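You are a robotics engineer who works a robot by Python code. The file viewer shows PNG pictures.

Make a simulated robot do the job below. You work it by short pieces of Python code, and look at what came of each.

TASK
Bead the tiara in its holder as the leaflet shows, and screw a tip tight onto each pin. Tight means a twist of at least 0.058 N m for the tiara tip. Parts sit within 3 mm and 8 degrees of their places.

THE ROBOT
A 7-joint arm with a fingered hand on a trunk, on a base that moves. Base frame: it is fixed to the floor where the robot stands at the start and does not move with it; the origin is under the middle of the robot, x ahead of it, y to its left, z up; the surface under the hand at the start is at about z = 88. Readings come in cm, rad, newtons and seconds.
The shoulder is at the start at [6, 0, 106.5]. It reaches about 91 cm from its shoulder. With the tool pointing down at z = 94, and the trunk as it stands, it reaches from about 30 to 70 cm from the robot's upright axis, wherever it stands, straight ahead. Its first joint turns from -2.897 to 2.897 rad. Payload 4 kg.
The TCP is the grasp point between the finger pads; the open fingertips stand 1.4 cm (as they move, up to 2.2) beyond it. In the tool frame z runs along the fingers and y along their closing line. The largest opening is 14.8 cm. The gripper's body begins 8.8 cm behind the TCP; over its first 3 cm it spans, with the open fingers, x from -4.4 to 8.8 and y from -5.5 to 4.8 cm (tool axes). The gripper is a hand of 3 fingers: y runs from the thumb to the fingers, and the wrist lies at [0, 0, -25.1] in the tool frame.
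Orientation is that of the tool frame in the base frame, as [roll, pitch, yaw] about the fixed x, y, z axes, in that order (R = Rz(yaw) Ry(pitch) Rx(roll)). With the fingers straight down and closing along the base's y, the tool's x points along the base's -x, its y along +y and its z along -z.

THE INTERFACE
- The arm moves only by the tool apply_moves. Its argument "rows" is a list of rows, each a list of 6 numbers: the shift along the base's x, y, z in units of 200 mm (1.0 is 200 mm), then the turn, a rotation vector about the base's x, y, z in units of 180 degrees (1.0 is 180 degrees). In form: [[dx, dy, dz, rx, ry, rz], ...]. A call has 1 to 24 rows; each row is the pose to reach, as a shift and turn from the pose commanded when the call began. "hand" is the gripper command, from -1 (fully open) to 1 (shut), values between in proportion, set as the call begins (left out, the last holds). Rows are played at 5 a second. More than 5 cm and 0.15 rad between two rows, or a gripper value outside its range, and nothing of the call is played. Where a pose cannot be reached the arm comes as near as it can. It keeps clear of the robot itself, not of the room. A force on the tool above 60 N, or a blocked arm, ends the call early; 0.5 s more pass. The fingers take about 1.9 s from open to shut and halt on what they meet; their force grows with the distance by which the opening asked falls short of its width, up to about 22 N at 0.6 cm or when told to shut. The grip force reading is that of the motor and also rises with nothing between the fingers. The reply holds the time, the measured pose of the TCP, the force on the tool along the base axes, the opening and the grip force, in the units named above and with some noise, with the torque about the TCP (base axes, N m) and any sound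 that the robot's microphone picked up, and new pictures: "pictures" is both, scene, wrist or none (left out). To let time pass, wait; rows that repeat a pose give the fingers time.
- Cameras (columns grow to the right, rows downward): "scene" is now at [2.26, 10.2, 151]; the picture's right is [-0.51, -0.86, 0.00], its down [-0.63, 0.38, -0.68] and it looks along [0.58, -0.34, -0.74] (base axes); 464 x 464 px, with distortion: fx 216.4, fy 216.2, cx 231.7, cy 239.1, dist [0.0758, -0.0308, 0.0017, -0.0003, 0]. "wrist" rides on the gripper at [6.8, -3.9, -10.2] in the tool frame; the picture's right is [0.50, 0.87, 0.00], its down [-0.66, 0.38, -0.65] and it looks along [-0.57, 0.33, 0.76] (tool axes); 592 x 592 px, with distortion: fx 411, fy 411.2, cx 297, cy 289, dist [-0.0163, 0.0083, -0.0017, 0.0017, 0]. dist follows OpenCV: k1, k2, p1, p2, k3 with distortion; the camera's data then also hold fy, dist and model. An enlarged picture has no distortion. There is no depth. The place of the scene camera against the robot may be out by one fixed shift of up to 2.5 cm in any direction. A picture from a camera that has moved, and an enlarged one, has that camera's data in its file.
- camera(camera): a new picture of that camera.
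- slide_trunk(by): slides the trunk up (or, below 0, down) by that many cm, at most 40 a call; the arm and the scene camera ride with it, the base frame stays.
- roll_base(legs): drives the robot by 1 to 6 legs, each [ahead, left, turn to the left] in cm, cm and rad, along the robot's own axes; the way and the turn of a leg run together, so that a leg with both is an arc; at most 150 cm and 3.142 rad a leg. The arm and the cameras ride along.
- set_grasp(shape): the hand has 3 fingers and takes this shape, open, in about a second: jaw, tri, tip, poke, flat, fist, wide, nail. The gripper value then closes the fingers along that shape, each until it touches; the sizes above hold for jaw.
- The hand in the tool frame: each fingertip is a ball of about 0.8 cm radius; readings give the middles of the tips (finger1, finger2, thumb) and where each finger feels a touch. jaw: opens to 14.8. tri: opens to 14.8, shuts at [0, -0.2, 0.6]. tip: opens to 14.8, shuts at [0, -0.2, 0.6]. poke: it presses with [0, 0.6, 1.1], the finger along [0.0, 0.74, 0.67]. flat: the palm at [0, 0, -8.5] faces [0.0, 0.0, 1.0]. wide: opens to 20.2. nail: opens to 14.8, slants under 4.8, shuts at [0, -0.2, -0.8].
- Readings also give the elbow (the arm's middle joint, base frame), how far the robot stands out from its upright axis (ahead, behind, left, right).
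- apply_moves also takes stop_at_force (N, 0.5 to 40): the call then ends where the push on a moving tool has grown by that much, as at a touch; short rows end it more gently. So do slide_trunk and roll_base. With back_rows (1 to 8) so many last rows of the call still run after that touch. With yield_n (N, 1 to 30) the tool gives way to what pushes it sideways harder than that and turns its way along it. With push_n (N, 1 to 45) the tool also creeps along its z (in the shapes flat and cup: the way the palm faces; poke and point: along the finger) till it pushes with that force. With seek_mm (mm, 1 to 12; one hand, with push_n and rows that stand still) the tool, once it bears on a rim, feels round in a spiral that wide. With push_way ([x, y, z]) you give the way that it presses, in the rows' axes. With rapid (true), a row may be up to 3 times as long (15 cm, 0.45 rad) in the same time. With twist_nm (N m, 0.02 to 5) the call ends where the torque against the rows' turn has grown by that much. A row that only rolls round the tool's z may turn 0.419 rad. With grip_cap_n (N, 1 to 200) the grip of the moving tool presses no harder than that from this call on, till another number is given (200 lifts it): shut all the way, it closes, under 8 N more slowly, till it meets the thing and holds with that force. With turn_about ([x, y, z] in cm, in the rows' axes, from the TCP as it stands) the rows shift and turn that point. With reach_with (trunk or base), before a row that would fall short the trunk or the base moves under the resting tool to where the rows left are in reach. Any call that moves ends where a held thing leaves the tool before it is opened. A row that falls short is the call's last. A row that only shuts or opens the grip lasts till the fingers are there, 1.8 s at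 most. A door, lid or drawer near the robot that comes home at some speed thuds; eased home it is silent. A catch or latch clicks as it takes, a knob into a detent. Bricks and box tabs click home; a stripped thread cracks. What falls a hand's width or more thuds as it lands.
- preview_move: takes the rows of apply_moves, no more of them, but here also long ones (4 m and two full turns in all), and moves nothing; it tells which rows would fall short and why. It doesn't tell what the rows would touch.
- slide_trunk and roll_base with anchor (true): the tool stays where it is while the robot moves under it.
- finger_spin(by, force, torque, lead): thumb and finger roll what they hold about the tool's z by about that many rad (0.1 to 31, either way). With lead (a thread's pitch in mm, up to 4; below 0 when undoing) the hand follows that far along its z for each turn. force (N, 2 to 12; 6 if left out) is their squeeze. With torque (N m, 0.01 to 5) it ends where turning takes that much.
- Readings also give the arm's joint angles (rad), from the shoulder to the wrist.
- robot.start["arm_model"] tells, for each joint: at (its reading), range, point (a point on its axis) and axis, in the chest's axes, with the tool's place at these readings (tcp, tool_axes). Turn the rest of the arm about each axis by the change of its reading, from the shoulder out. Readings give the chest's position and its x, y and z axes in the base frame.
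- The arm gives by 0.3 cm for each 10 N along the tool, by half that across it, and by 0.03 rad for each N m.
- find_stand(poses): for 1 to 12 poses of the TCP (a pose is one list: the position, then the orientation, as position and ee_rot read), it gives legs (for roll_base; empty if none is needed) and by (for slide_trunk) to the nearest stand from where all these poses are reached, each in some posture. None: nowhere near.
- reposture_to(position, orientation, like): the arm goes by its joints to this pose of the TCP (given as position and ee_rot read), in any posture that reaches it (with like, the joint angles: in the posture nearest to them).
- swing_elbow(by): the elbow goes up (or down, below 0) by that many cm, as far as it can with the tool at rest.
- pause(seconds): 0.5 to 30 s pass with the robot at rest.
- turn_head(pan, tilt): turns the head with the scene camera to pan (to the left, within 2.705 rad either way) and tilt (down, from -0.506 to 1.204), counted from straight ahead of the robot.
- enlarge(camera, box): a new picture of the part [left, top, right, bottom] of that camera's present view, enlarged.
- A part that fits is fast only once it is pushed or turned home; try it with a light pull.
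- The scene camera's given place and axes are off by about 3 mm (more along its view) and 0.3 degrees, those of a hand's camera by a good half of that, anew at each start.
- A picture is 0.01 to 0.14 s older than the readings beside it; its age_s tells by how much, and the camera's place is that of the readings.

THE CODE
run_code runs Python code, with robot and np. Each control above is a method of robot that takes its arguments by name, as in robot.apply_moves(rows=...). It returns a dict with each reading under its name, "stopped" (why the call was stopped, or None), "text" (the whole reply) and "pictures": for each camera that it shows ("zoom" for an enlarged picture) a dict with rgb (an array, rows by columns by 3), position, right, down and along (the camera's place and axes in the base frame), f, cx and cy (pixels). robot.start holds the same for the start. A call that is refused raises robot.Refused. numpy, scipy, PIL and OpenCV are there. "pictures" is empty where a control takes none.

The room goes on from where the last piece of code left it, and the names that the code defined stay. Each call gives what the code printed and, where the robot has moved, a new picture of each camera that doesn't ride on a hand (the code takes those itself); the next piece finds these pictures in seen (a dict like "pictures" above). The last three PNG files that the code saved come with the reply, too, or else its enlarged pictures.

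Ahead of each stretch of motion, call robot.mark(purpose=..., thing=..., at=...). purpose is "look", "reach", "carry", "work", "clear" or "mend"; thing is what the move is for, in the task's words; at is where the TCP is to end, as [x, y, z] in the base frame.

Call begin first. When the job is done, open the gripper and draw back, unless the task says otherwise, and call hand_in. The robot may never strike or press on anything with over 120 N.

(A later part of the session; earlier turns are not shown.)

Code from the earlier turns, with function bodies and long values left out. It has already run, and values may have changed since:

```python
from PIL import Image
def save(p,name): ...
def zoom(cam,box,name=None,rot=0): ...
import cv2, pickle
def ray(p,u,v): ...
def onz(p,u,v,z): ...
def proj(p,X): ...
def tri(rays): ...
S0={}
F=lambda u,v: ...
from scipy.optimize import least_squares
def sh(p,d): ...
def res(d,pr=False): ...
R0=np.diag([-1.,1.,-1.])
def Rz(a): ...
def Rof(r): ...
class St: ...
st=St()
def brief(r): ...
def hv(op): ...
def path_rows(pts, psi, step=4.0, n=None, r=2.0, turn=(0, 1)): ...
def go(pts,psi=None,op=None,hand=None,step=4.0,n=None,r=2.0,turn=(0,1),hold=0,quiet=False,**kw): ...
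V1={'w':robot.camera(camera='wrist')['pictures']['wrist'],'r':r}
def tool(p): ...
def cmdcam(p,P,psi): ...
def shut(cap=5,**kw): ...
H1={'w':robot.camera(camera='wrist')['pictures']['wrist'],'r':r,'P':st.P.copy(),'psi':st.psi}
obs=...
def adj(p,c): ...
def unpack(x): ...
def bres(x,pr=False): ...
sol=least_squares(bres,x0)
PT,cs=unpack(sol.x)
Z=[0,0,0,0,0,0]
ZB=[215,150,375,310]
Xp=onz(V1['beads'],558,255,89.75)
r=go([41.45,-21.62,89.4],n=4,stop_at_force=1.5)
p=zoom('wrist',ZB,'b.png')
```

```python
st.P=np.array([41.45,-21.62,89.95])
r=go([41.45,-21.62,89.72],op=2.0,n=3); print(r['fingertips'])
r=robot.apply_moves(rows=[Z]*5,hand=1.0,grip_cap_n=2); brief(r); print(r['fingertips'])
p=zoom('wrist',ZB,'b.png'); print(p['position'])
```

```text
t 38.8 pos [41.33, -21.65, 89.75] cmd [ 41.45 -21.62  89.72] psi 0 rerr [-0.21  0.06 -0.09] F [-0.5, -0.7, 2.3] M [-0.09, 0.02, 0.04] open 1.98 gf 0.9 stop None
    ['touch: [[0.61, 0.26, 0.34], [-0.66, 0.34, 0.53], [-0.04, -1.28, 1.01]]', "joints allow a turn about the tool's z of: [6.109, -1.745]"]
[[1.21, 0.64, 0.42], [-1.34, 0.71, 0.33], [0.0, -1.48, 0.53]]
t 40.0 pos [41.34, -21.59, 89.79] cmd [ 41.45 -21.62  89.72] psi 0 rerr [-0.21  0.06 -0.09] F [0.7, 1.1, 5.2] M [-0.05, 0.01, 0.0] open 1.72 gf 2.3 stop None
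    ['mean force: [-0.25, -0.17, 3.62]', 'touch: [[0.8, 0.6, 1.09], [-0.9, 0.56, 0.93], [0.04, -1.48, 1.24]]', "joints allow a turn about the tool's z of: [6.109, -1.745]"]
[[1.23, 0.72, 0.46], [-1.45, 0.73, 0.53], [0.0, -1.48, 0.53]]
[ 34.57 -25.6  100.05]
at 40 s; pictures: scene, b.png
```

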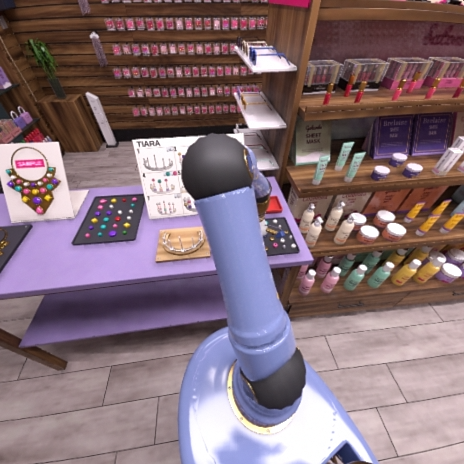

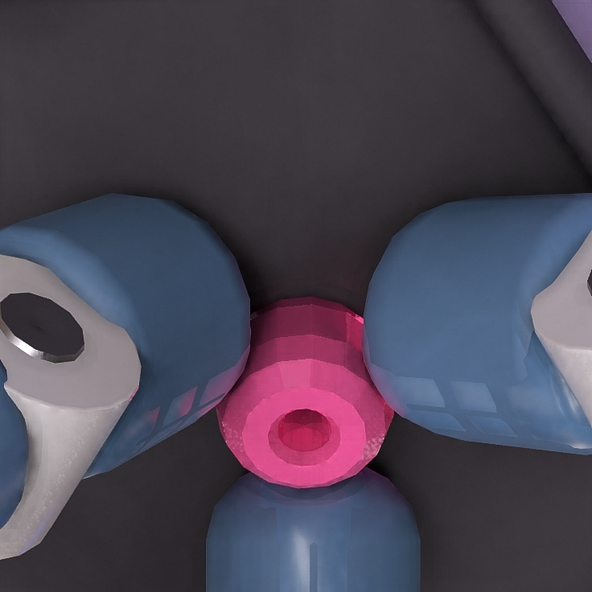

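```python
r=go([41.45,-21.62,89.90],n=2,hold=4); print(r['fingertips'])
p=zoom('wrist',ZB,'a.png'); print(p['position'])
r=go([41.45,-21.62,91.0],n=3); print(r['fingertips'])
p=zoom('wrist',ZB,'b.png'); print(p['position'])
```

```text
t 41.3 pos [41.31, -21.55, 89.83] cmd [ 41.45 -21.62  89.9 ] psi 0 rerr [-0.09  0.17 -0.09] F [-0.4, 0.4, 1.6] M [-0.04, 0.02, 0.03] open 1.61 gf 1.9 stop None
    ['mean force: [0.41, 0.05, 1.61]', 'touch: [[0.62, 0.43, 0.73], [-0.81, 0.3, 0.62], [-0.05, -1.25, 1.13]]', "joints allow a turn about the tool's z of: [6.109, -1.745]"]
[[1.2, 0.68, 0.55], [-1.45, 0.73, 0.53], [0.0, -1.67, 0.64]]
[ 34.62 -25.7  100.06]
t 42.4 pos [41.26, -21.63, 90.94] cmd [ 41.45 -21.62  91.  ] psi 0 rerr [-0.09  0.06 -0.09] F [0.2, 0.0, 1.4] M [0.02, 0.02, -0.04] open 1.55 gf 1.5 stop None
    ['touch: [[0.65, 0.34, 0.58], [-0.8, 0.35, 0.7], [-0.08, -0.81, 0.59]]', "joints allow a turn about the tool's z of: [6.109, -1.745]"]
[[1.2, 0.68, 0.55], [-1.25, 0.76, 0.58], [0.0, -1.4, 0.47]]
[ 34.49 -25.44 101.31]
at 42 s; pictures: scene, a.png, b.png
```

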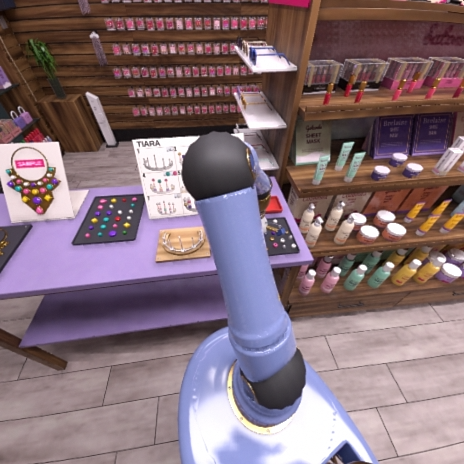

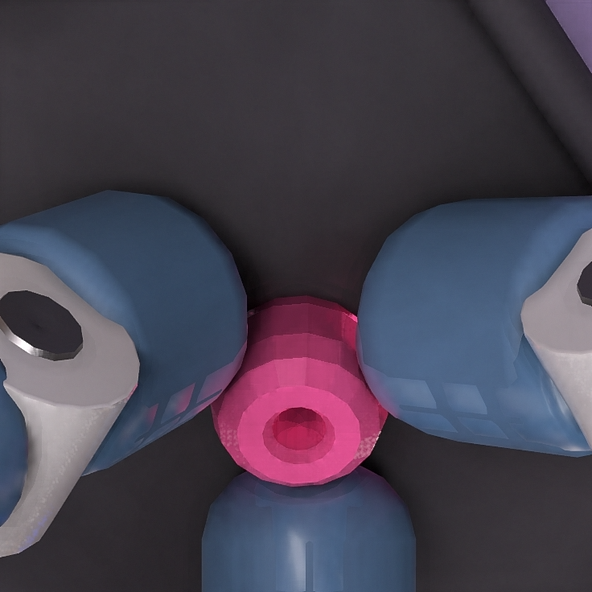

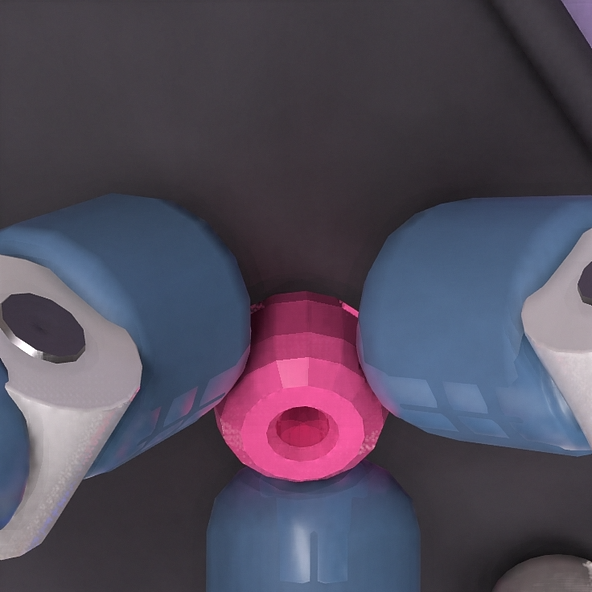

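```python
pt=tool(p)
print('pink',[onz(pt,302,426,z) for z in (0.05,0.15,0.25)],'gold tip',[onz(pt,326,400,z) for z in (0.44,0.54)])
robot.mark(purpose='carry',thing='pink bead',at=[52.5,0.6,92.5])
def cmd_for(xy,psi,pin=(0.0,0.17)):  # command so that the pinch centre (tool xy) is over xy
    return np.array(xy)-(Rz(psi)@R0@np.r_[pin,0])[:2]-np.array([0.06,-0.05])
c=cmd_for(PT['t3'][:2],-45); print(c)
r=go([[41.45,-21.62,101],[c[0],c[1],101.5],[c[0],c[1],100.1]],psi=-45,r=7,turn=(0.1,0.9)); print(r['fingertips'])
w=robot.camera(camera='wrist')['pictures']['wrist']; save(w,'a.png'); print(w['position'])
p=zoom('wrist',ZB,'b.png')
print(proj(p,np.array([PT['t3'],PT['d3']])))
```

```text
pink [array([-0.001,  0.012,  0.05 ]), array([-0.067,  0.051,  0.15 ]), array([-0.134,  0.089,  0.25 ])] gold tip [array([0.091, 0.2  , 0.44 ]), array([0.027, 0.238, 0.54 ])]
[52.374  0.587]
t 45.3 pos [52.28, 0.74, 100.09] cmd [ 52.374   0.587 100.1  ] psi -45 rerr [ 0.02 -0.11  0.05] F [0.0, 0.2, 0.2] M [0.03, -0.05, 0.02] open 1.55 gf 1.5 stop None
    ['touch: [[0.66, 0.39, 0.63], [-0.82, 0.41, 0.71], [-0.11, -0.82, 0.64]]', "joints allow a turn about the tool's z of: [4.712, -2.094]"]
[[1.2, 0.68, 0.55], [-1.25, 0.76, 0.58], [0.0, -1.4, 0.47]]
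[ 44.76   2.56 110.33]
[[322.425 292.02 ]
 [317.485   2.302]]
at 45 s; pictures: scene, a.png, b.png
```

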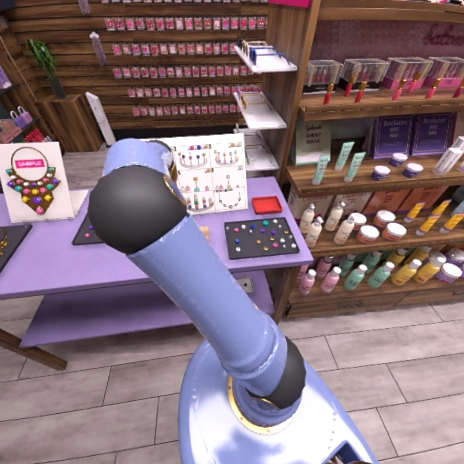

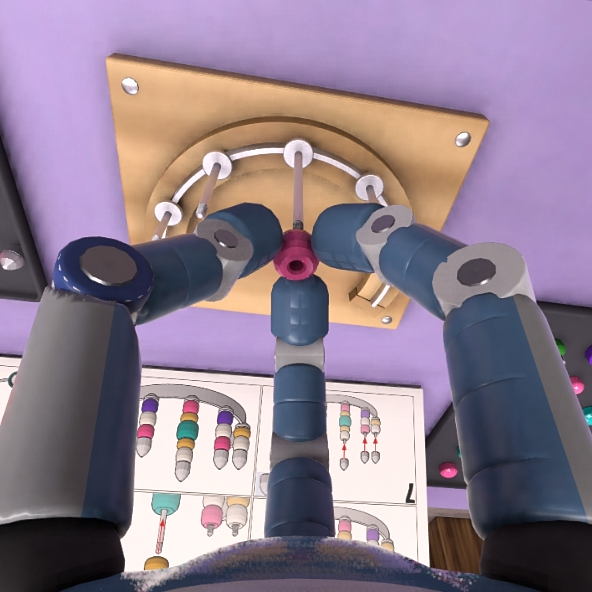

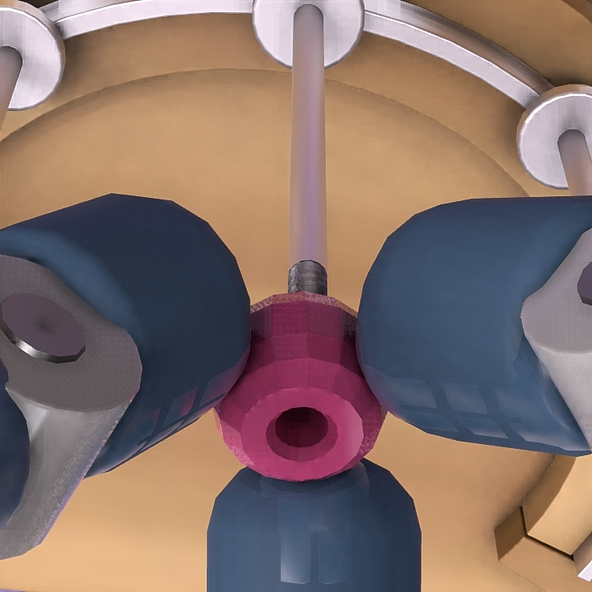

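```python
from scipy import ndimage as ndi
def find_screw(w,X,half=32,dbg=None):
    u,v=proj(w,X)
    if not(14<u<578 and 14<v<578) or np.dot(X-w['position'],w['along'])<0: return None
    l=int(np.clip(u-half,0,592-2*half)); t=int(np.clip(v-half,0,592-2*half))
    z=zoom('wrist',[l,t,l+2*half,t+2*half])
    im=cv2.GaussianBlur(z['rgb'],(0,0),1.5).astype(float)
    wood=((im[...,0]-im[...,2])/(im[...,0]+1)>0.27)&(im[...,0]>60)
    m=ndi.binary_fill_holes(ndi.binary_opening(~wood,iterations=2))
    lab,n=ndi.label(m); pu,pv=proj(z,X); best=None
    dist=np.dot(X-z['position'],z['along']); rad=0.45*z['f']/dist
    for i in range(1,n+1):
        mm=lab==i; a=mm.sum()
        if mm[0].any() or mm[-1].any() or mm[:,0].any() or mm[:,-1].any(): continue
        if not(0.3*np.pi*rad**2<a<2.2*np.pi*rad**2): continue
        c=max(cv2.findContours(mm.astype(np.uint8),cv2.RETR_EXTERNAL,cv2.CHAIN_APPROX_NONE)[0],key=len)
        h=cv2.convexHull(c); M=cv2.moments(h)
        if a/M['m00']<0.85: continue
        cu,cv_=M['m10']/M['m00'],M['m01']/M['m00']; e=np.hypot(cu-pu,cv_-pv)
        if e<1.5*rad and(best is None or e<best[0]): best=(e,cu,cv_,h)
    if best is None: return None
    if dbg is not None:
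        o=z['rgb'].copy(); cv2.polylines(o,[best[3]],True,(0,255,0),2); dbg.append(cv2.resize(o,(296,296)))
    z={k:v for k,v in z.items() if k!='rgb'}
    return z,best[1],best[2]
PT['sFL']=PT['sBL']+PT['sFR']-PT['sBR']
dbg=[]; H2={'w':w,'z':p}
fs={k:find_screw(w,PT[k],dbg=dbg) for k in('sFR','sFL','sBR','sBL')}
print({k:(v[1:] if v else None) for k,v in fs.items()})
Image.fromarray(np.hstack(dbg)).save('a.png')
H2['d']=zoom('wrist',[190,110,400,250],'b.png')
H2['d2']=zoom('wrist',[140,130,250,240],'c.png')
```

```text
{'sFR': (304.74793524942186, 343.8182394485665), 'sFL': (295.44841720688805, 346.98459533516007), 'sBR': None, 'sBL': (292.0412019826518, 325.98488228004953)}
at 45 s; pictures: a.png, b.png, c.png
```

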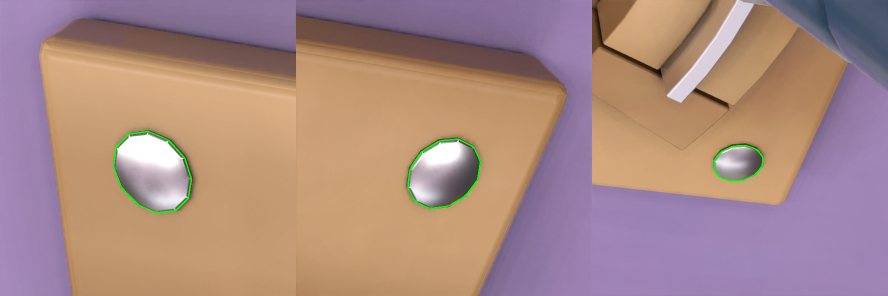

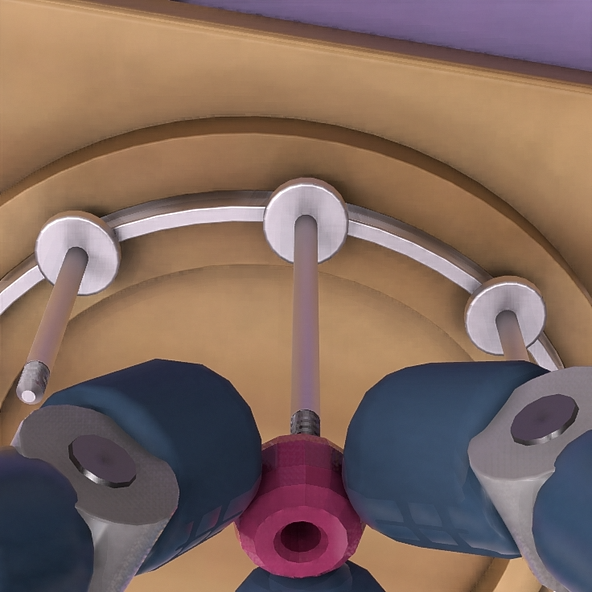

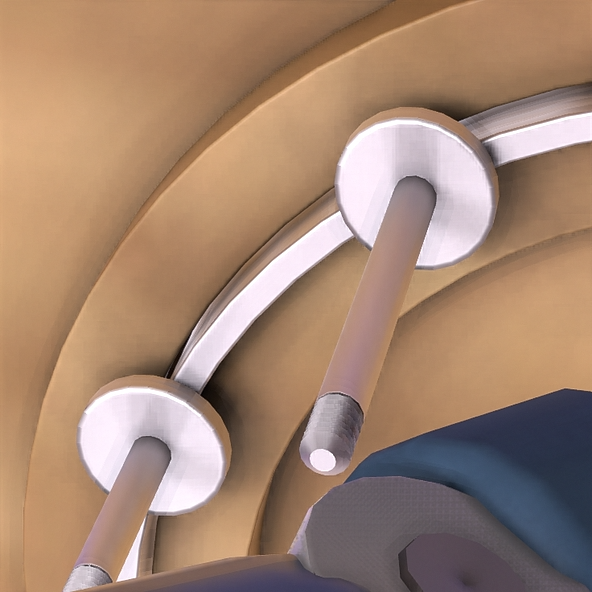

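```python
obs=[o for o in obs if not(o[0]==2 and o[2][0]=='s')]
obs+=[(2,H1['scrFR'],'sFR',300,303),(2,H1['scrBR'],'sBR',297,301),(0,S0['w_tiara'],'sFL',549,401)]
obs+=[(3,H2['d'],'d3',305.5,225),(3,H2['d'],'d2',505,319),(3,H2['d2'],'d4',416,194),(3,H2['d2'],'t4',322,460),(3,H2['d2'],'d5',153,451)]+[(3,v[0],k,v[1],v[2]) for k,v in fs.items() if v]
SCR=['sBR','sBL','sFR','sFL']
def unpack(x):
    pts={}
    xy=x[:10].reshape(5,2); zd=x[10]; h=[x[11],x[12],x[13],x[12],x[11]]
    for i in range(5): pts['d%d'%(i+1)]=np.r_[xy[i],zd]; pts['t%d'%(i+1)]=np.r_[xy[i],h[i]]
    for j,k in enumerate(SCR): pts[k]=np.r_[x[14+2*j:16+2*j],x[22]]
    return pts,x[23:26],x[26:].reshape(-1,6)
def adjm(p,c,m):
    A=np.array([p['right'],p['down'],p['along']]); return adj(p,np.r_[c[:3],c[3:]+m@A])
def bres(x,pr=False):
    pts,m,cs=unpack(x); out=[]
    for vid,p,k,u,v in obs:
        e=(proj(adjm(p,cs[vid],m),pts[k])-[u,v]); out+=list(e/max(1.3*p['f']/1500,0.9))
        if pr: print(vid,k,e.round(1),end='; ')
    out+=list((cs[:,:3]/0.1).ravel())+list((cs[:,3:]/0.002).ravel())+list(m/0.003)
    return out
x0=np.r_[sol.x[:20],PT['sFL'][:2],89.15,np.zeros(3+24)]
sol=least_squares(bres,x0); bres(sol.x,True); PT,MNT,cs=unpack(sol.x); print(); print(PT,MNT,cs,sep='\n')
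q=adjm(H2['z'],cs[3],MNT)
print('cam',q['position'],proj(q,np.array([PT['t3'],PT['t3']-[0,0,.8]])))
for dz in (10.25,10.35,10.45):
    h=onz(q,302,426,q['position'][2]-dz); print(dz,h,PT['t3']-h)
```

```text
0 d5 [ 0.4 -0.7]; 0 t5 [-0.5 -1.4]; 0 d4 [-0.8 -1.2]; 0 t4 [0.4 0.4]; 0 d3 [-1.5 -1.3]; 0 t3 [ 0.1 -0. ]; 0 d2 [-0.6 -0.7]; 0 t2 [-0.2  0.4]; 0 d1 [ 0.2 -0.5]; 0 t1 [-0.8  1.6]; 0 sBR [0.8 0.7]; 0 sBL [0.3 0.2]; 0 sFR [0.2 0.6]; 1 t5 [ 0.2 -0.5]; 1 d5 [-0.1  1.4]; 1 sBR [-0.3 -0.7]; 1 sBL [ 0.2 -0.1]; 2 d5 [0.1 0.5]; 2 d2 [-0.8  0.2]; 2 d1 [ 0.2 -0.8]; 2 t1 [0.2 0.4]; 2 t2 [ 0.1 -0. ]; 2 sFR [ 0.  -0.4]; 2 sBR [-0.3 -0.3]; 0 sFL [0.6 0.5]; 3 d3 [ 0.5 -0.1]; 3 d2 [ 0.3 -0.6]; 3 d4 [-0.5  0.3]; 3 t4 [ 0.7 -0.2]; 3 d5 [-0.7  0.4]; 3 sFR [-0.1  0.1]; 3 sFL [-0.9  0.1]; 3 sBL [-0.8  0.8]; 
{'d1': array([59.174,  4.694, 90.813]), 't1': array([59.174,  4.694, 93.86 ]), 'd2': array([55.224,  3.618, 90.813]), 't2': array([55.224,  3.618, 95.576]), 'd3': array([52.569,  0.54 , 90.813]), 't3': array([52.569,  0.54 , 97.865]), 'd4': array([52.075, -3.516, 90.813]), 't4': array([52.075, -3.516, 95.576]), 'd5': array([53.938, -7.142, 90.813]), 't5': array([53.938, -7.142, 93.86 ]), 'sBR': array([ 60.097, -11.954,  89.199]), 'sBL': array([66.865,  3.357, 89.199]), 'sFR': array([47.868, -6.545, 89.199]), 'sFL': array([54.647,  8.771, 89.199])}
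[-0.001 -0.002 -0.001]
[[ 0.042 -0.025 -0.009  0.001 -0.001  0.   ]
 [-0.015  0.045  0.037  0.001  0.     0.   ]
 [ 0.062 -0.105  0.022 -0.001 -0.    -0.001]
 [-0.089  0.085 -0.05  -0.001  0.001 -0.   ]]
cam [ 44.671   2.645 110.28 ] [[308.565 313.528]
 [308.553 269.6  ]]
10.25 [ 52.273   0.56  100.03 ] [ 0.296 -0.019 -2.165]
10.35 [52.347  0.539 99.93 ] [ 0.221  0.001 -2.065]
10.45 [52.421  0.519 99.83 ] [ 0.147  0.021 -1.965]
at 45 s; pictures: none, as the robot has not moved
```

```python
def locate(verbose=True):
    w=robot.camera(camera='wrist')['pictures']['wrist']
    wm=adjm(w,np.zeros(6),MNT)
    fs=[(k,find_screw(wm,PT[k])) for k in SCR]; fs=[(k,v) for k,v in fs if v]
    def f(c):
        out=[]
        for k,(z,u,v) in fs: out+=list((proj(adjm(z,c,MNT),PT[k])-[u,v])/(1.0*z['f']/1500))
        return out+list(c[:3]/0.12)+list(c[3:]/0.0012)
    s=least_squares(f,np.zeros(6))
    if verbose: print('screws',[k for k,_ in fs],'corr',s.x[:3],np.degrees(s.x[3:]),'res',np.array(s.fun[:-6]).round(1))
    return w,s.x
def overlay(q,pin,hole=None,name='b.png',extra=None):
    im=np.clip(255*(q['rgb']/255.)**0.75,0,255).astype(np.uint8).copy()
    T=PT['t%d'%pin]; D=PT['d%d'%pin]
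    def circ(C,r,col):
        a=np.linspace(0,2*np.pi,40); uv=proj(q,C+r*np.c_[np.cos(a),np.sin(a),0*a])
        cv2.polylines(im,[(uv*16).astype(np.int32)],True,col,1,cv2.LINE_AA,4)
    circ(T,0.1,(0,255,0)); circ(T-[0,0,0.8],0.2,(0,255,0)); circ(D,0.2,(0,255,0)); circ(D,0.72,(0,255,0))
    if hole is not None: circ(hole,0.3,(255,255,0))
    for C,r in (extra or []): circ(C,r,(0,255,255))
    Image.fromarray(im).save(name)
def aim(pin,uv,dz,name='b.png'):
    w,c=locate(); q=adjm(zoom('wrist',ZB),c,MNT); save(w,'a.png')
    h=onz(q,uv[0],uv[1],q['position'][2]-dz); d=PT['t%d'%pin]-h
    overlay(q,pin,h,name); print('cam',q['position'],'hole',h,'to pin top',d); return d,q
r=go(st.P+[0.29,-0.02,-0.5],n=3)
d,q=aim(3,(302,426),10.25)
```

```text
t 46.3 pos [52.52, 0.59, 99.6] cmd [52.664  0.567 99.6  ] psi -45 rerr [ 0.02 -0.11  0.05] F [0.7, 0.4, -1.0] M [-0.01, -0.01, 0.02] open 1.55 gf 2.2 stop None
    ['touch: [[0.62, 0.31, 0.6], [-0.78, 0.36, 0.71], [-0.09, -0.75, 0.57]]', "joints allow a turn about the tool's z of: [4.712, -2.094]"]
screws ['sBL', 'sFR', 'sFL'] corr [-0.111  0.076 -0.105] [-0.005  0.029  0.057] res [ 0.1 -0.2 -0.1  0.4  0.  -0.5]
cam [ 44.889   2.566 109.755] hole [52.521  0.506 99.505] to pin top [ 0.047  0.034 -1.64 ]
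at 46 s; pictures: scene, a.png, b.png
```

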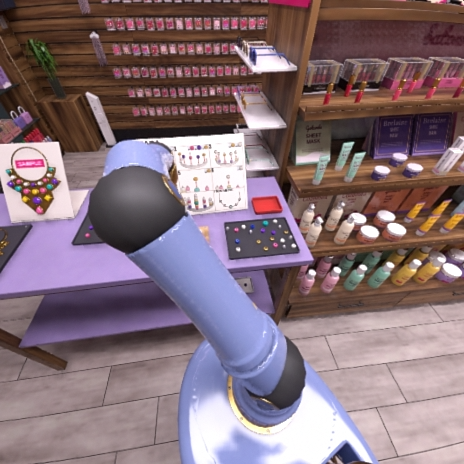

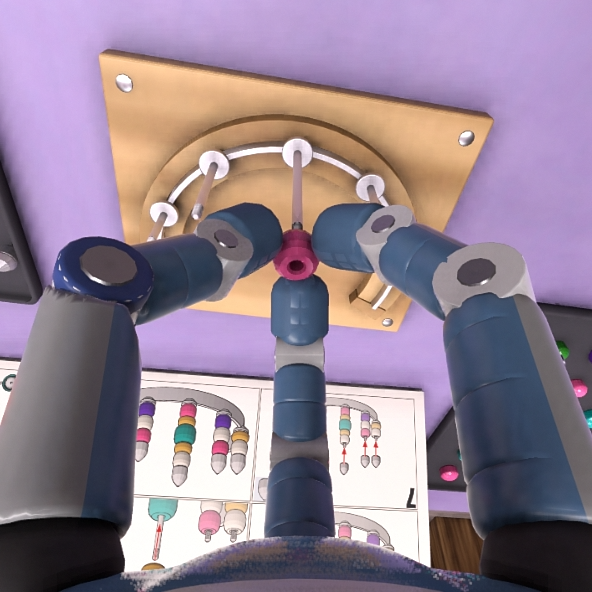

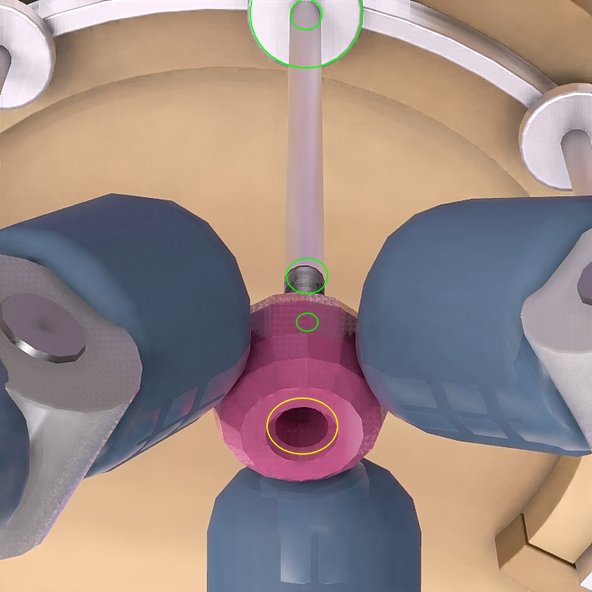

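```python
r=go(st.P+[0.0,0.04,-2.1],n=5,stop_at_force=2.5)
d,q=aim(3,(302,432),10.25)
```

```text
t 48.0 pos [52.54, 0.64, 97.66] cmd [52.54  0.64 97.66] psi -45 rerr [ 0.02 -0.11  0.05] F [-0.4, 1.3, 0.2] M [0.0, 0.01, 0.02] open 1.57 gf 2.0 stop stopped in row 5: the force on the tool changed by as much as was asked; the commanded pose now lies on the row's line, as far along as the tool got
    ['touch: [[0.56, 0.27, 0.62], [-0.76, 0.28, 0.69], [-0.12, -0.92, 0.65]]', "joints allow a turn about the tool's z of: [4.712, -2.094]", "stopped in row 5: the force on the tool changed by as much as was asked; the commanded pose now lies on the row's line, as far along as the tool got"]
screws ['sBL', 'sFR', 'sFL'] corr [-0.027  0.007 -0.011] [-0.004 -0.021  0.018] res [ 0.2  0.5  0.1 -0.  -0.3 -0.4]
cam [ 44.873   2.637 107.919] hole [52.551  0.539 97.669] to pin top [0.017 0.001 0.196]
at 48 s; pictures: scene, a.png, b.png
```

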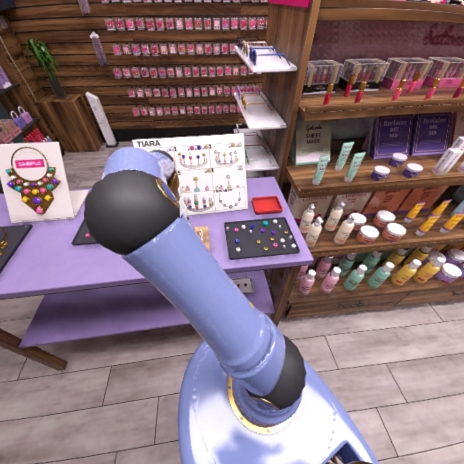

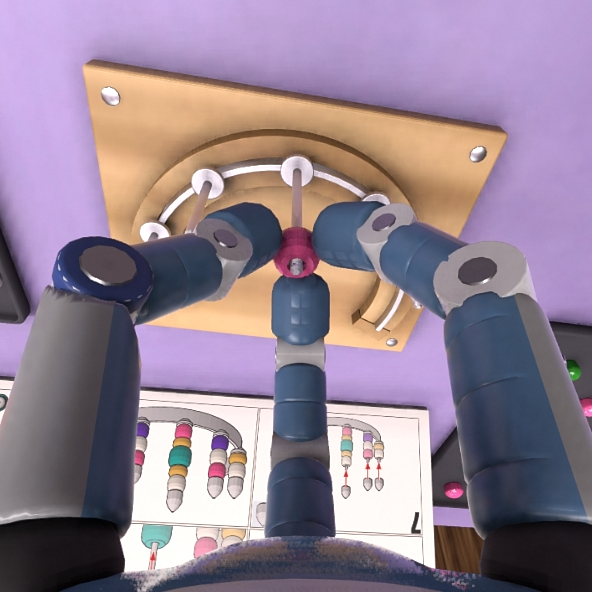

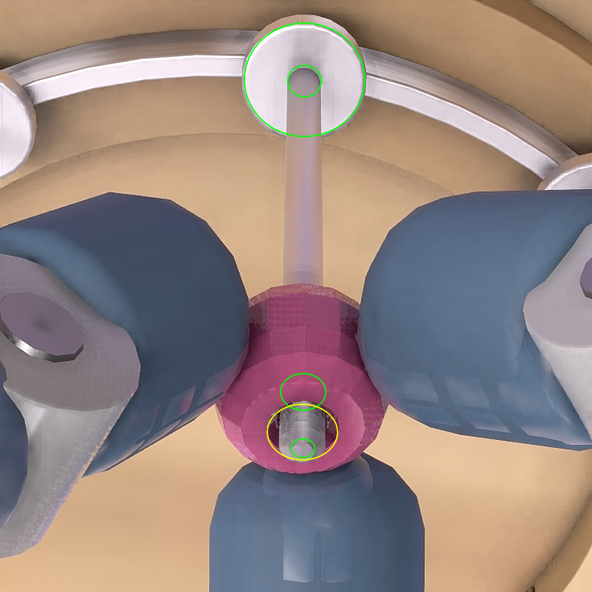

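```python
_go=go
def go(pts,psi=None,**kw):
    P0=st.P.copy(); rr=_go(pts,psi,**kw)
    if rr['stopped'] and "row's line" in rr['stopped']:
        pl=[P0]+([np.array(pts,float)] if np.ndim(pts[0])==0 else [np.array(x,float) for x in pts])
        a,b=pl[-2],pl[-1]; t=np.clip((rr['position'][2]-a[2])/(b[2]-a[2]),0,1) if abs(b[2]-a[2])>1e-6 else 1
        st.P=a+t*(b-a)
    return rr
st.P=np.array([52.664,0.605,97.66])
r=go(st.P+[-0.09,0.02,-5.25],n=8,stop_at_force=4)
d,q=aim(3,(302,423),10.37)
```

```text
t 50.9 pos [52.46, 0.72, 92.51] cmd [52.574  0.625 92.41 ] psi -45 rerr [ 0.02 -0.02  0.22] F [-0.4, 0.6, 0.4] M [0.0, 0.01, 0.01] open 1.69 gf 2.6 stop None
    ['touch: [[0.56, 0.3, 0.51], [-0.78, 0.34, 0.6], [-0.18, -0.92, 0.54]]', "joints allow a turn about the tool's z of: [4.712, -2.967]"]
screws ['sBL', 'sFR', 'sFL'] corr [-0.027  0.048  0.013] [-0.003 -0.069  0.022] res [ 0.4  1.   0.2 -0.1 -0.5 -0.5]
cam [ 44.793   2.608 102.643] hole [52.468  0.509 92.273] to pin top [0.1   0.031 5.592]
at 51 s; pictures: scene, a.png, b.png
```

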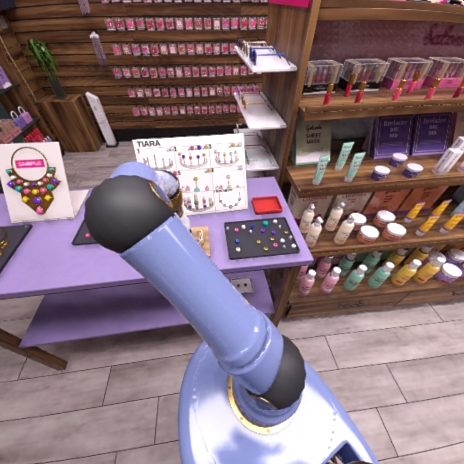

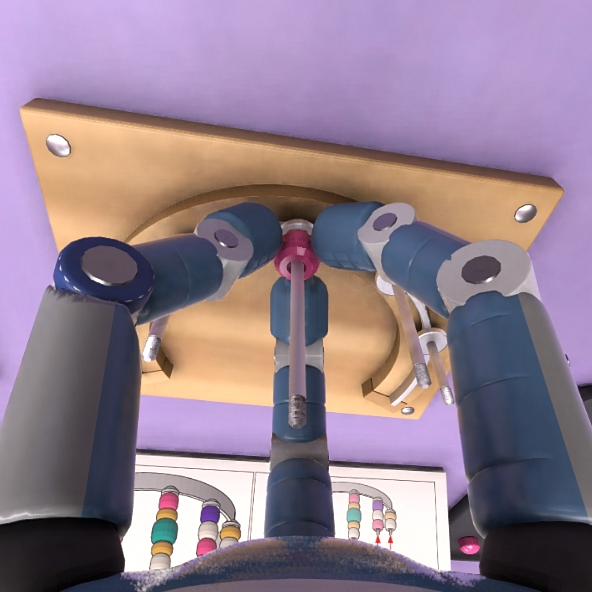

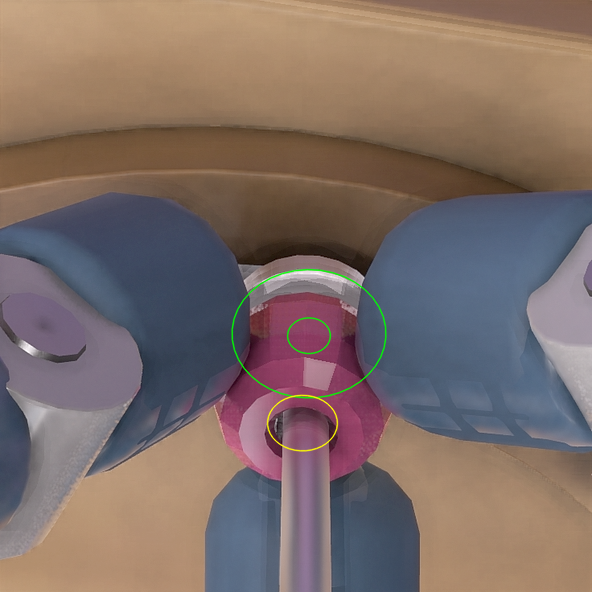

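```python
robot.mark(purpose='work',thing='pink bead',at=[52.57,0.62,91.95])
r=go(st.P+[0.03,0,-0.48],n=2,hold=5); print(r['fingertips'])
d,q=aim(3,(302,423),10.37)
```

```text
t 52.5 pos [52.43, 0.69, 91.99] cmd [52.604  0.625 91.93 ] psi -45 rerr [ 0.02 -0.02  0.22] F [0.8, 0.9, 2.0] M [-0.01, 0.01, 0.0] open 1.57 gf 1.4 stop None
    ['mean force: [0.05, -0.14, 1.94]', 'touch: [[0.63, 0.29, 0.45], [-0.81, 0.27, 0.46], [-0.11, -0.9, 0.49]]', "joints allow a turn about the tool's z of: [4.712, -2.967]"]
[[1.18, 0.59, 0.52], [-1.33, 0.82, 0.52], [0.0, -1.4, 0.47]]
screws ['sBL', 'sFR', 'sFL'] corr [-0.096 -0.036 -0.018] [-0.017  0.001  0.036] res [ 0.4  0.1 -0.1  0.1 -0.2 -0.2]
cam [ 44.694   2.654 102.202] hole [52.402  0.562 91.832] to pin top [ 0.166 -0.021  6.033]
at 52 s; pictures: scene, a.png, b.png
```

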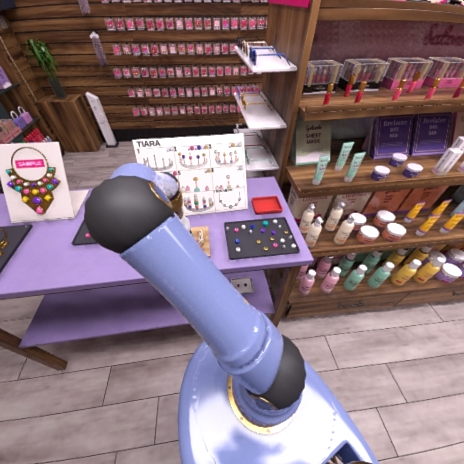

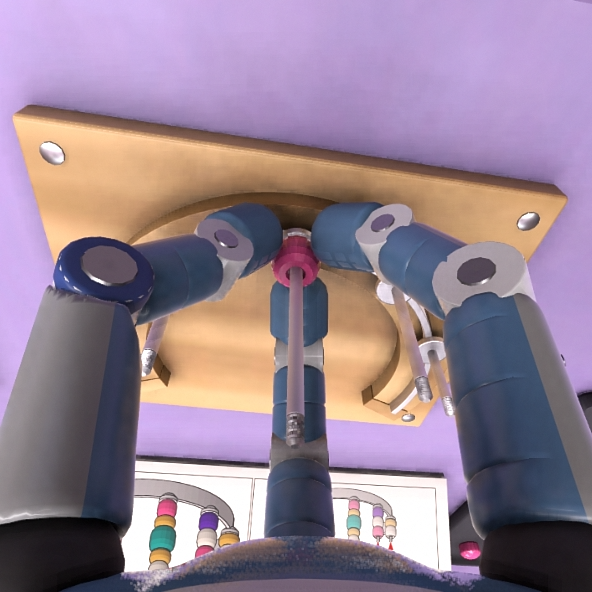

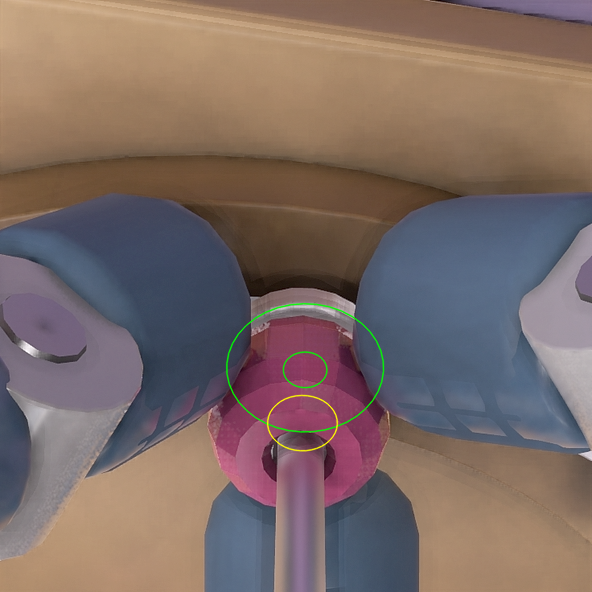

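```python
def release_to(zup,pts,psi,op=2.4,r=5,turn=(0.0,0.85),mark=None):
    rows=[Z]+path_rows([np.r_[st.P[:2],zup]],st.psi,step=3.5)
    rr=robot.apply_moves(rows=[[float(x) for x in q] for q in rows],hand=hv(op)); st.P[2]=zup; brief(rr)
    return rr
def path2(pts,psi,lead=0,vmax=4.0,r=4.0,turn_from=0,**kw):
    # one flowing call: turn only once the first waypoint is (nearly) passed
    pts=[np.array(x,float) for x in pts]
    rows=path_rows(pts,st.psi,step=vmax,n=kw.pop('n',None),r=r)
    n=len(rows)
    if lead and n>24-lead: rows=path_rows(pts,st.psi,step=vmax,n=24-lead,r=r); n=len(rows)
    dpsi=psi-st.psi
    while True:
        k0=0
        if turn_from:
            k0=next(i for i,q in enumerate(rows) if st.P[2]+q[2]*20>=turn_from)
        m=n-1-k0
        if dpsi==0 or(m>0 and abs(np.radians(dpsi))*1.5/m<0.145) or n>=24-lead: break
        n+=1; rows=path_rows(pts,st.psi,step=vmax,n=n,r=r)
    for i,q in enumerate(rows):
        t=np.clip((i-k0+0.0)/max(m,1),0,1)
        e=3*t*t-2*t**3 if abs(np.radians(dpsi))*1.5/max(m,1)<0.149 else t
        q[5]=dpsi*e/180
    rows=[Z]*lead+rows
    if 'op' in kw: kw['hand']=hv(kw.pop('op'))
    rr=robot.apply_moves(rows=[[float(x) for x in q] for q in rows],**kw)
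    st.P=pts[-1].copy(); st.psi=psi; st.last=rr
    if rr['stopped']: st.P=np.array(rr['position'],float); print('!!! STOPPED')
    brief(rr); return rr
robot.mark(purpose='reach',thing='gold bead',at=[43.05,-25.9,89.8])
r=path2([[st.P[0],st.P[1],103.0],[43.05,-25.9,98.0],[43.05,-25.9,92.0]],-15,lead=1,r=3.5,turn_from=99.5,op=2.3)
w=robot.camera(camera='wrist')['pictures']['wrist']; save(w,'a.png'); print(w['position'],r['fingertips'])
p=zoom('wrist',ZB,'b.png')
ps=zoom('scene',[150,212,220,272],'c.png')
```

```text
t 57.0 pos [42.98, -25.99, 92.05] cmd [ 43.05 -25.9   92.  ] psi -15 rerr [ 0.2   0.18 -0.33] F [0.3, -1.1, -0.6] M [0.03, 0.0, -0.01] open 2.35 gf 0.1 stop None
    ["joints allow a turn about the tool's z of: [5.76, -1.92]"]
[ 35.42 -28.04 102.33] [[1.7, 0.95, 0.61], [-1.6, 1.03, 0.62], [-0.03, -1.93, 0.57]]
at 57 s; pictures: scene, a.png, b.png, c.png
```

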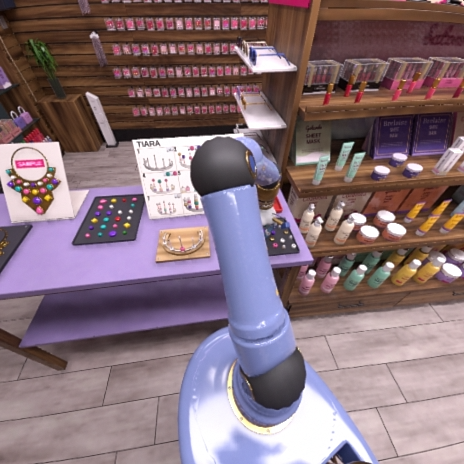

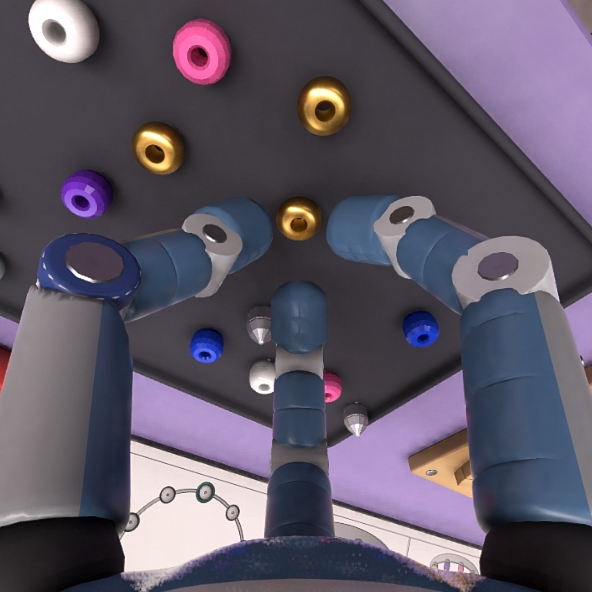

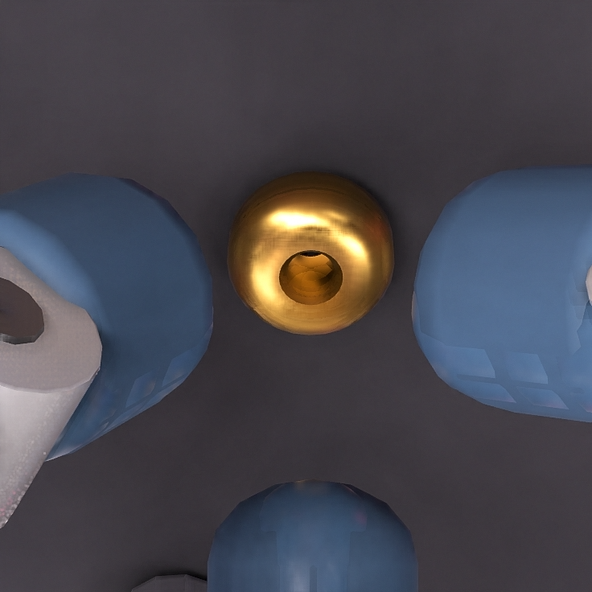

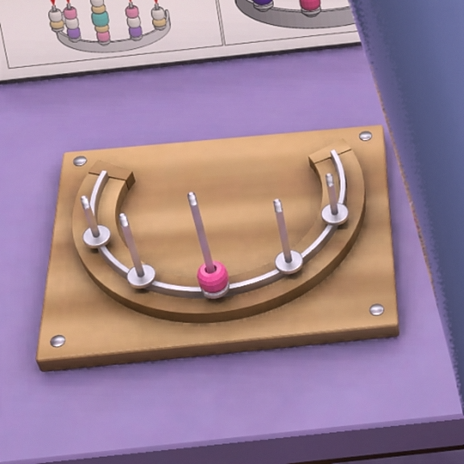

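```python
PINCH=np.array([-0.05,0.12]); FLOOR_DZ=11.6; ZFL=89.85   # camera to tray floor when the tips touch; commanded z there
def pick_corr(p,uv,h):
    dz=FLOOR_DZ+(st.P[2]-ZFL)-h
    X=onz(tool(p),uv[0],uv[1],dz-10.2); d=Rz(st.psi)@R0@np.r_[X[:2]-PINCH,0]
    print('bead in tool',X,'shift',d); return d
d=pick_corr(p,(311,277),0.88)
r=go([st.P[0]+d[0],st.P[1]+d[1],89.97],n=4)
r=robot.apply_moves(rows=[Z]*4,hand=1.0,grip_cap_n=1.5); brief(r); print(r['fingertips'])
p=zoom('wrist',ZB,'a.png')
r=go(st.P+[0,0,-0.3],n=2,hold=2); print(r['fingertips'])
p=zoom('wrist',ZB,'b.png')
```

```text
bead in tool [-0.095  0.166  2.67 ] shift [0.056 0.033 0.   ]
t 58.3 pos [42.92, -25.9, 89.99] cmd [ 43.106 -25.867  89.97 ] psi -15 rerr [ 0.08  0.16 -0.39] F [-0.9, 0.2, 0.1] M [-0.01, 0.01, 0.03] open 2.35 gf 0.0 stop None
    ["joints allow a turn about the tool's z of: [5.76, -1.92]"]
t 59.6 pos [42.92, -25.9, 89.98] cmd [ 43.106 -25.867  89.97 ] psi -15 rerr [ 0.08  0.16 -0.39] F [0.6, -0.1, 0.5] M [0.0, -0.01, 0.02] open 1.31 gf 1.6 stop None
    ['mean force: [-0.1, -0.21, 0.41]', 'touch: [[0.63, 0.38, 0.87], [-0.82, 0.43, 0.91], [-0.15, -0.74, 0.88]]', "joints allow a turn about the tool's z of: [5.76, -1.92]"]
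[[1.04, 0.74, 0.52], [-1.25, 0.63, 0.62], [0.01, -1.3, 0.6]]
t 60.5 pos [42.92, -25.8, 89.9] cmd [ 43.106 -25.867  89.67 ] psi -15 rerr [ 0.08  0.16 -0.39] F [-1.1, -1.3, 5.4] M [-0.02, -0.04, 0.0] open 1.31 gf 1.1 stop None
    ['mean force: [0.19, -0.79, 5.09]', 'touch: [[0.54, 0.33, 0.81], [-0.77, 0.37, 0.85], [-0.13, -0.83, 0.85]]', "joints allow a turn about the tool's z of: [5.76, -1.92]"]
[[1.22, 0.57, 0.58], [-1.24, 0.67, 0.53], [0.01, -1.3, 0.6]]
at 61 s; pictures: scene, a.png, b.png
```

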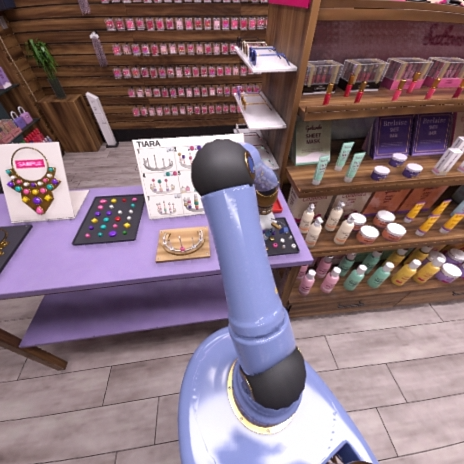

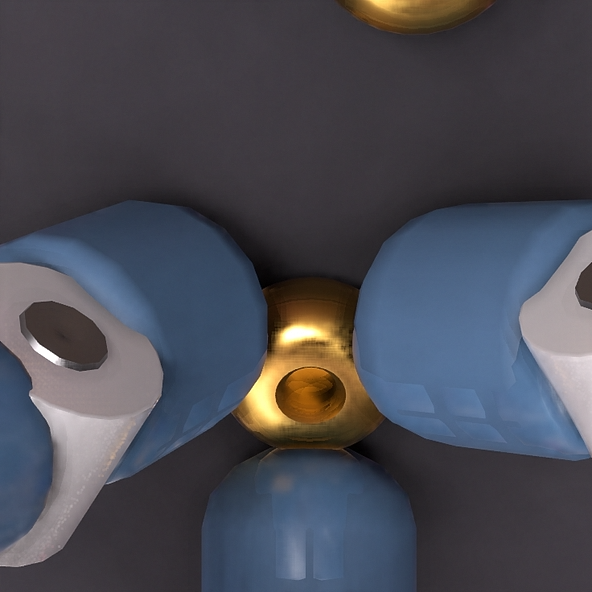

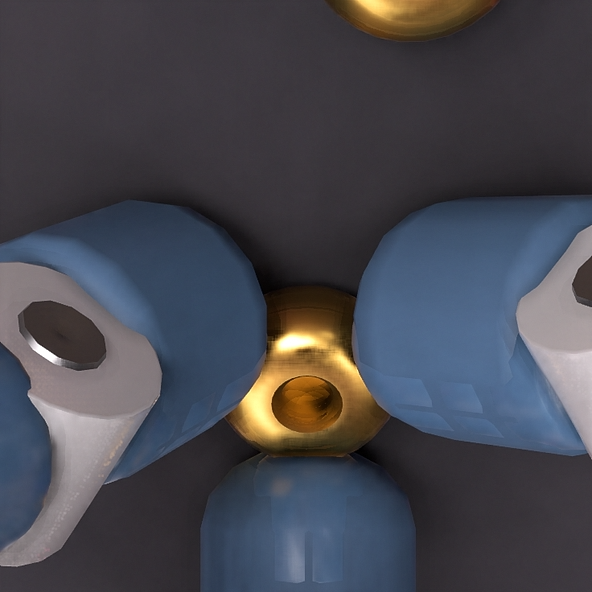

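```python
r=go(st.P+[0,0,-0.12],op=1.9,n=2,hold=2); print(r['fingertips'])
p=zoom('wrist',ZB,'a.png')
r=robot.apply_moves(rows=[Z]*5,hand=1.0,grip_cap_n=3); brief(r); print(r['fingertips'])
p=zoom('wrist',ZB,'b.png')
```

```text
t 63.0 pos [42.93, -25.69, 89.73] cmd [ 43.106 -25.867  89.55 ] psi -15 rerr [ 0.08  0.16 -0.39] F [0.9, -0.8, 6.1] M [-0.01, 0.02, 0.01] open 1.98 gf 0.0 stop None
    ['mean force: [-0.24, -0.08, 6.16]', 'touch: [[1.12, 0.7, 1.44], [-1.3, 1.03, 1.35], [-0.06, -1.75, 1.36]]', "joints allow a turn about the tool's z of: [5.76, -1.92]"]
[[1.31, 0.74, 0.55], [-1.5, 0.78, 0.49], [0.0, -1.68, 0.52]]
t 64.2 pos [42.98, -25.81, 89.89] cmd [ 43.106 -25.867  89.55 ] psi -15 rerr [-0.02  0.06 -0.39] F [-0.8, -1.1, 9.0] M [-0.03, 0.02, -0.01] open 1.25 gf 3.0 stop None
    ['mean force: [-0.33, -0.23, 8.45]', 'touch: [[0.66, 0.4, 0.95], [-0.91, 0.5, 0.83], [0.04, -1.22, 1.19]]', "joints allow a turn about the tool's z of: [5.76, -1.92]"]
[[1.11, 0.71, 0.54], [-1.29, 0.82, 0.52], [-0.03, -1.26, 0.58]]
at 64 s; pictures: scene, a.png, b.png
```

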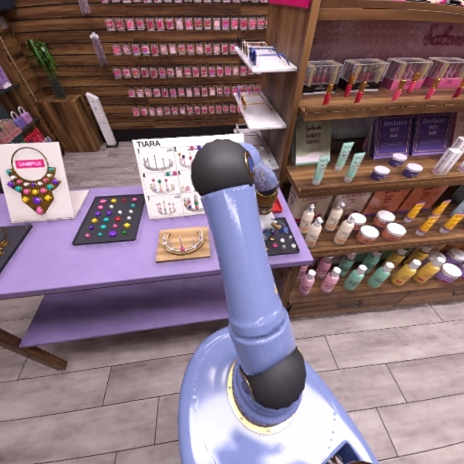

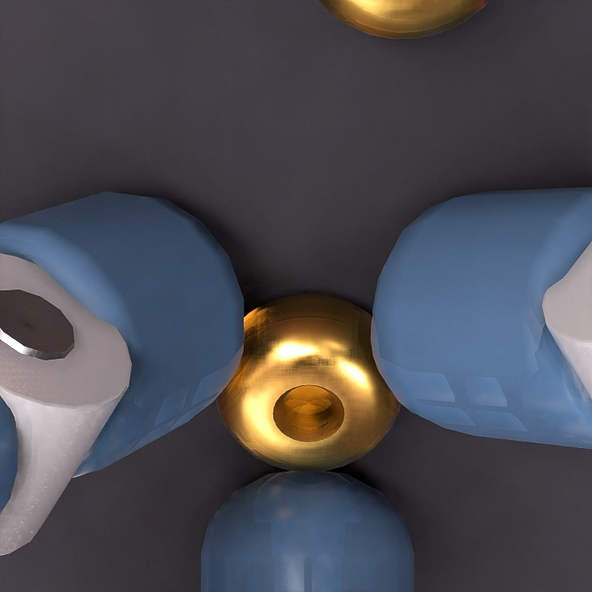

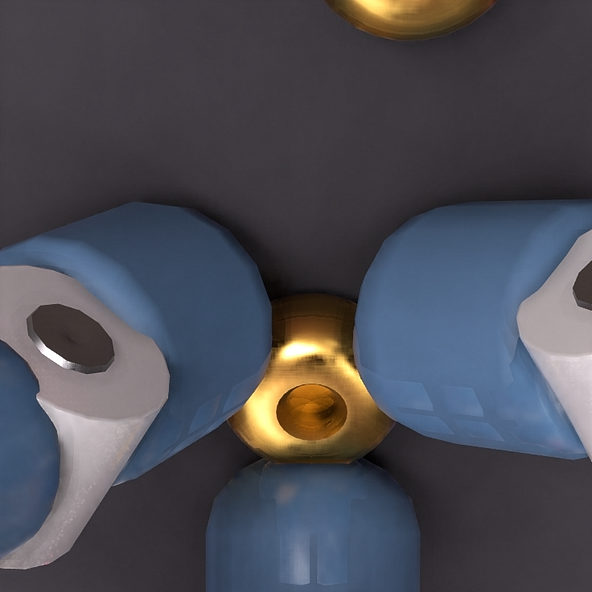

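```python
r=go(st.P+[0,0,0.27],n=3,hold=3,grip_cap_n=2); print(r['fingertips'])
p=zoom('wrist',ZB,'a.png')
r=go(st.P+[0,0,0.5],n=5); print(r['fingertips'])
p=zoom('wrist',ZB,'b.png')
```

```text
t 65.5 pos [42.98, -25.8, 89.94] cmd [ 43.106 -25.867  89.82 ] psi -15 rerr [ 0.13  0.14 -0.39] F [0.0, 0.3, 1.0] M [0.03, -0.02, -0.01] open 1.17 gf 1.9 stop None
    ['mean force: [0.06, -0.12, 1.24]', 'touch: [[0.63, 0.37, 0.96], [-0.92, 0.4, 1.01], [-0.09, -0.85, 0.94]]', "joints allow a turn about the tool's z of: [5.76, -1.92]"]
[[1.23, 0.54, 0.72], [-1.29, 0.82, 0.52], [-0.01, -1.43, 0.6]]
t 66.7 pos [43.01, -25.73, 90.35] cmd [ 43.106 -25.867  90.32 ] psi -15 rerr [ 0.13  0.14 -0.39] F [0.6, 0.6, 1.5] M [-0.01, -0.01, 0.0] open 1.1 gf 1.9 stop None
    ['touch: [-, [-0.78, 0.39, 1.12], -]', "joints allow a turn about the tool's z of: [5.76, -1.92]"]
[[0.86, 0.42, 0.49], [-1.06, 0.65, 0.4], [0.05, -1.05, 0.54]]
at 67 s; pictures: scene, a.png, b.png
```

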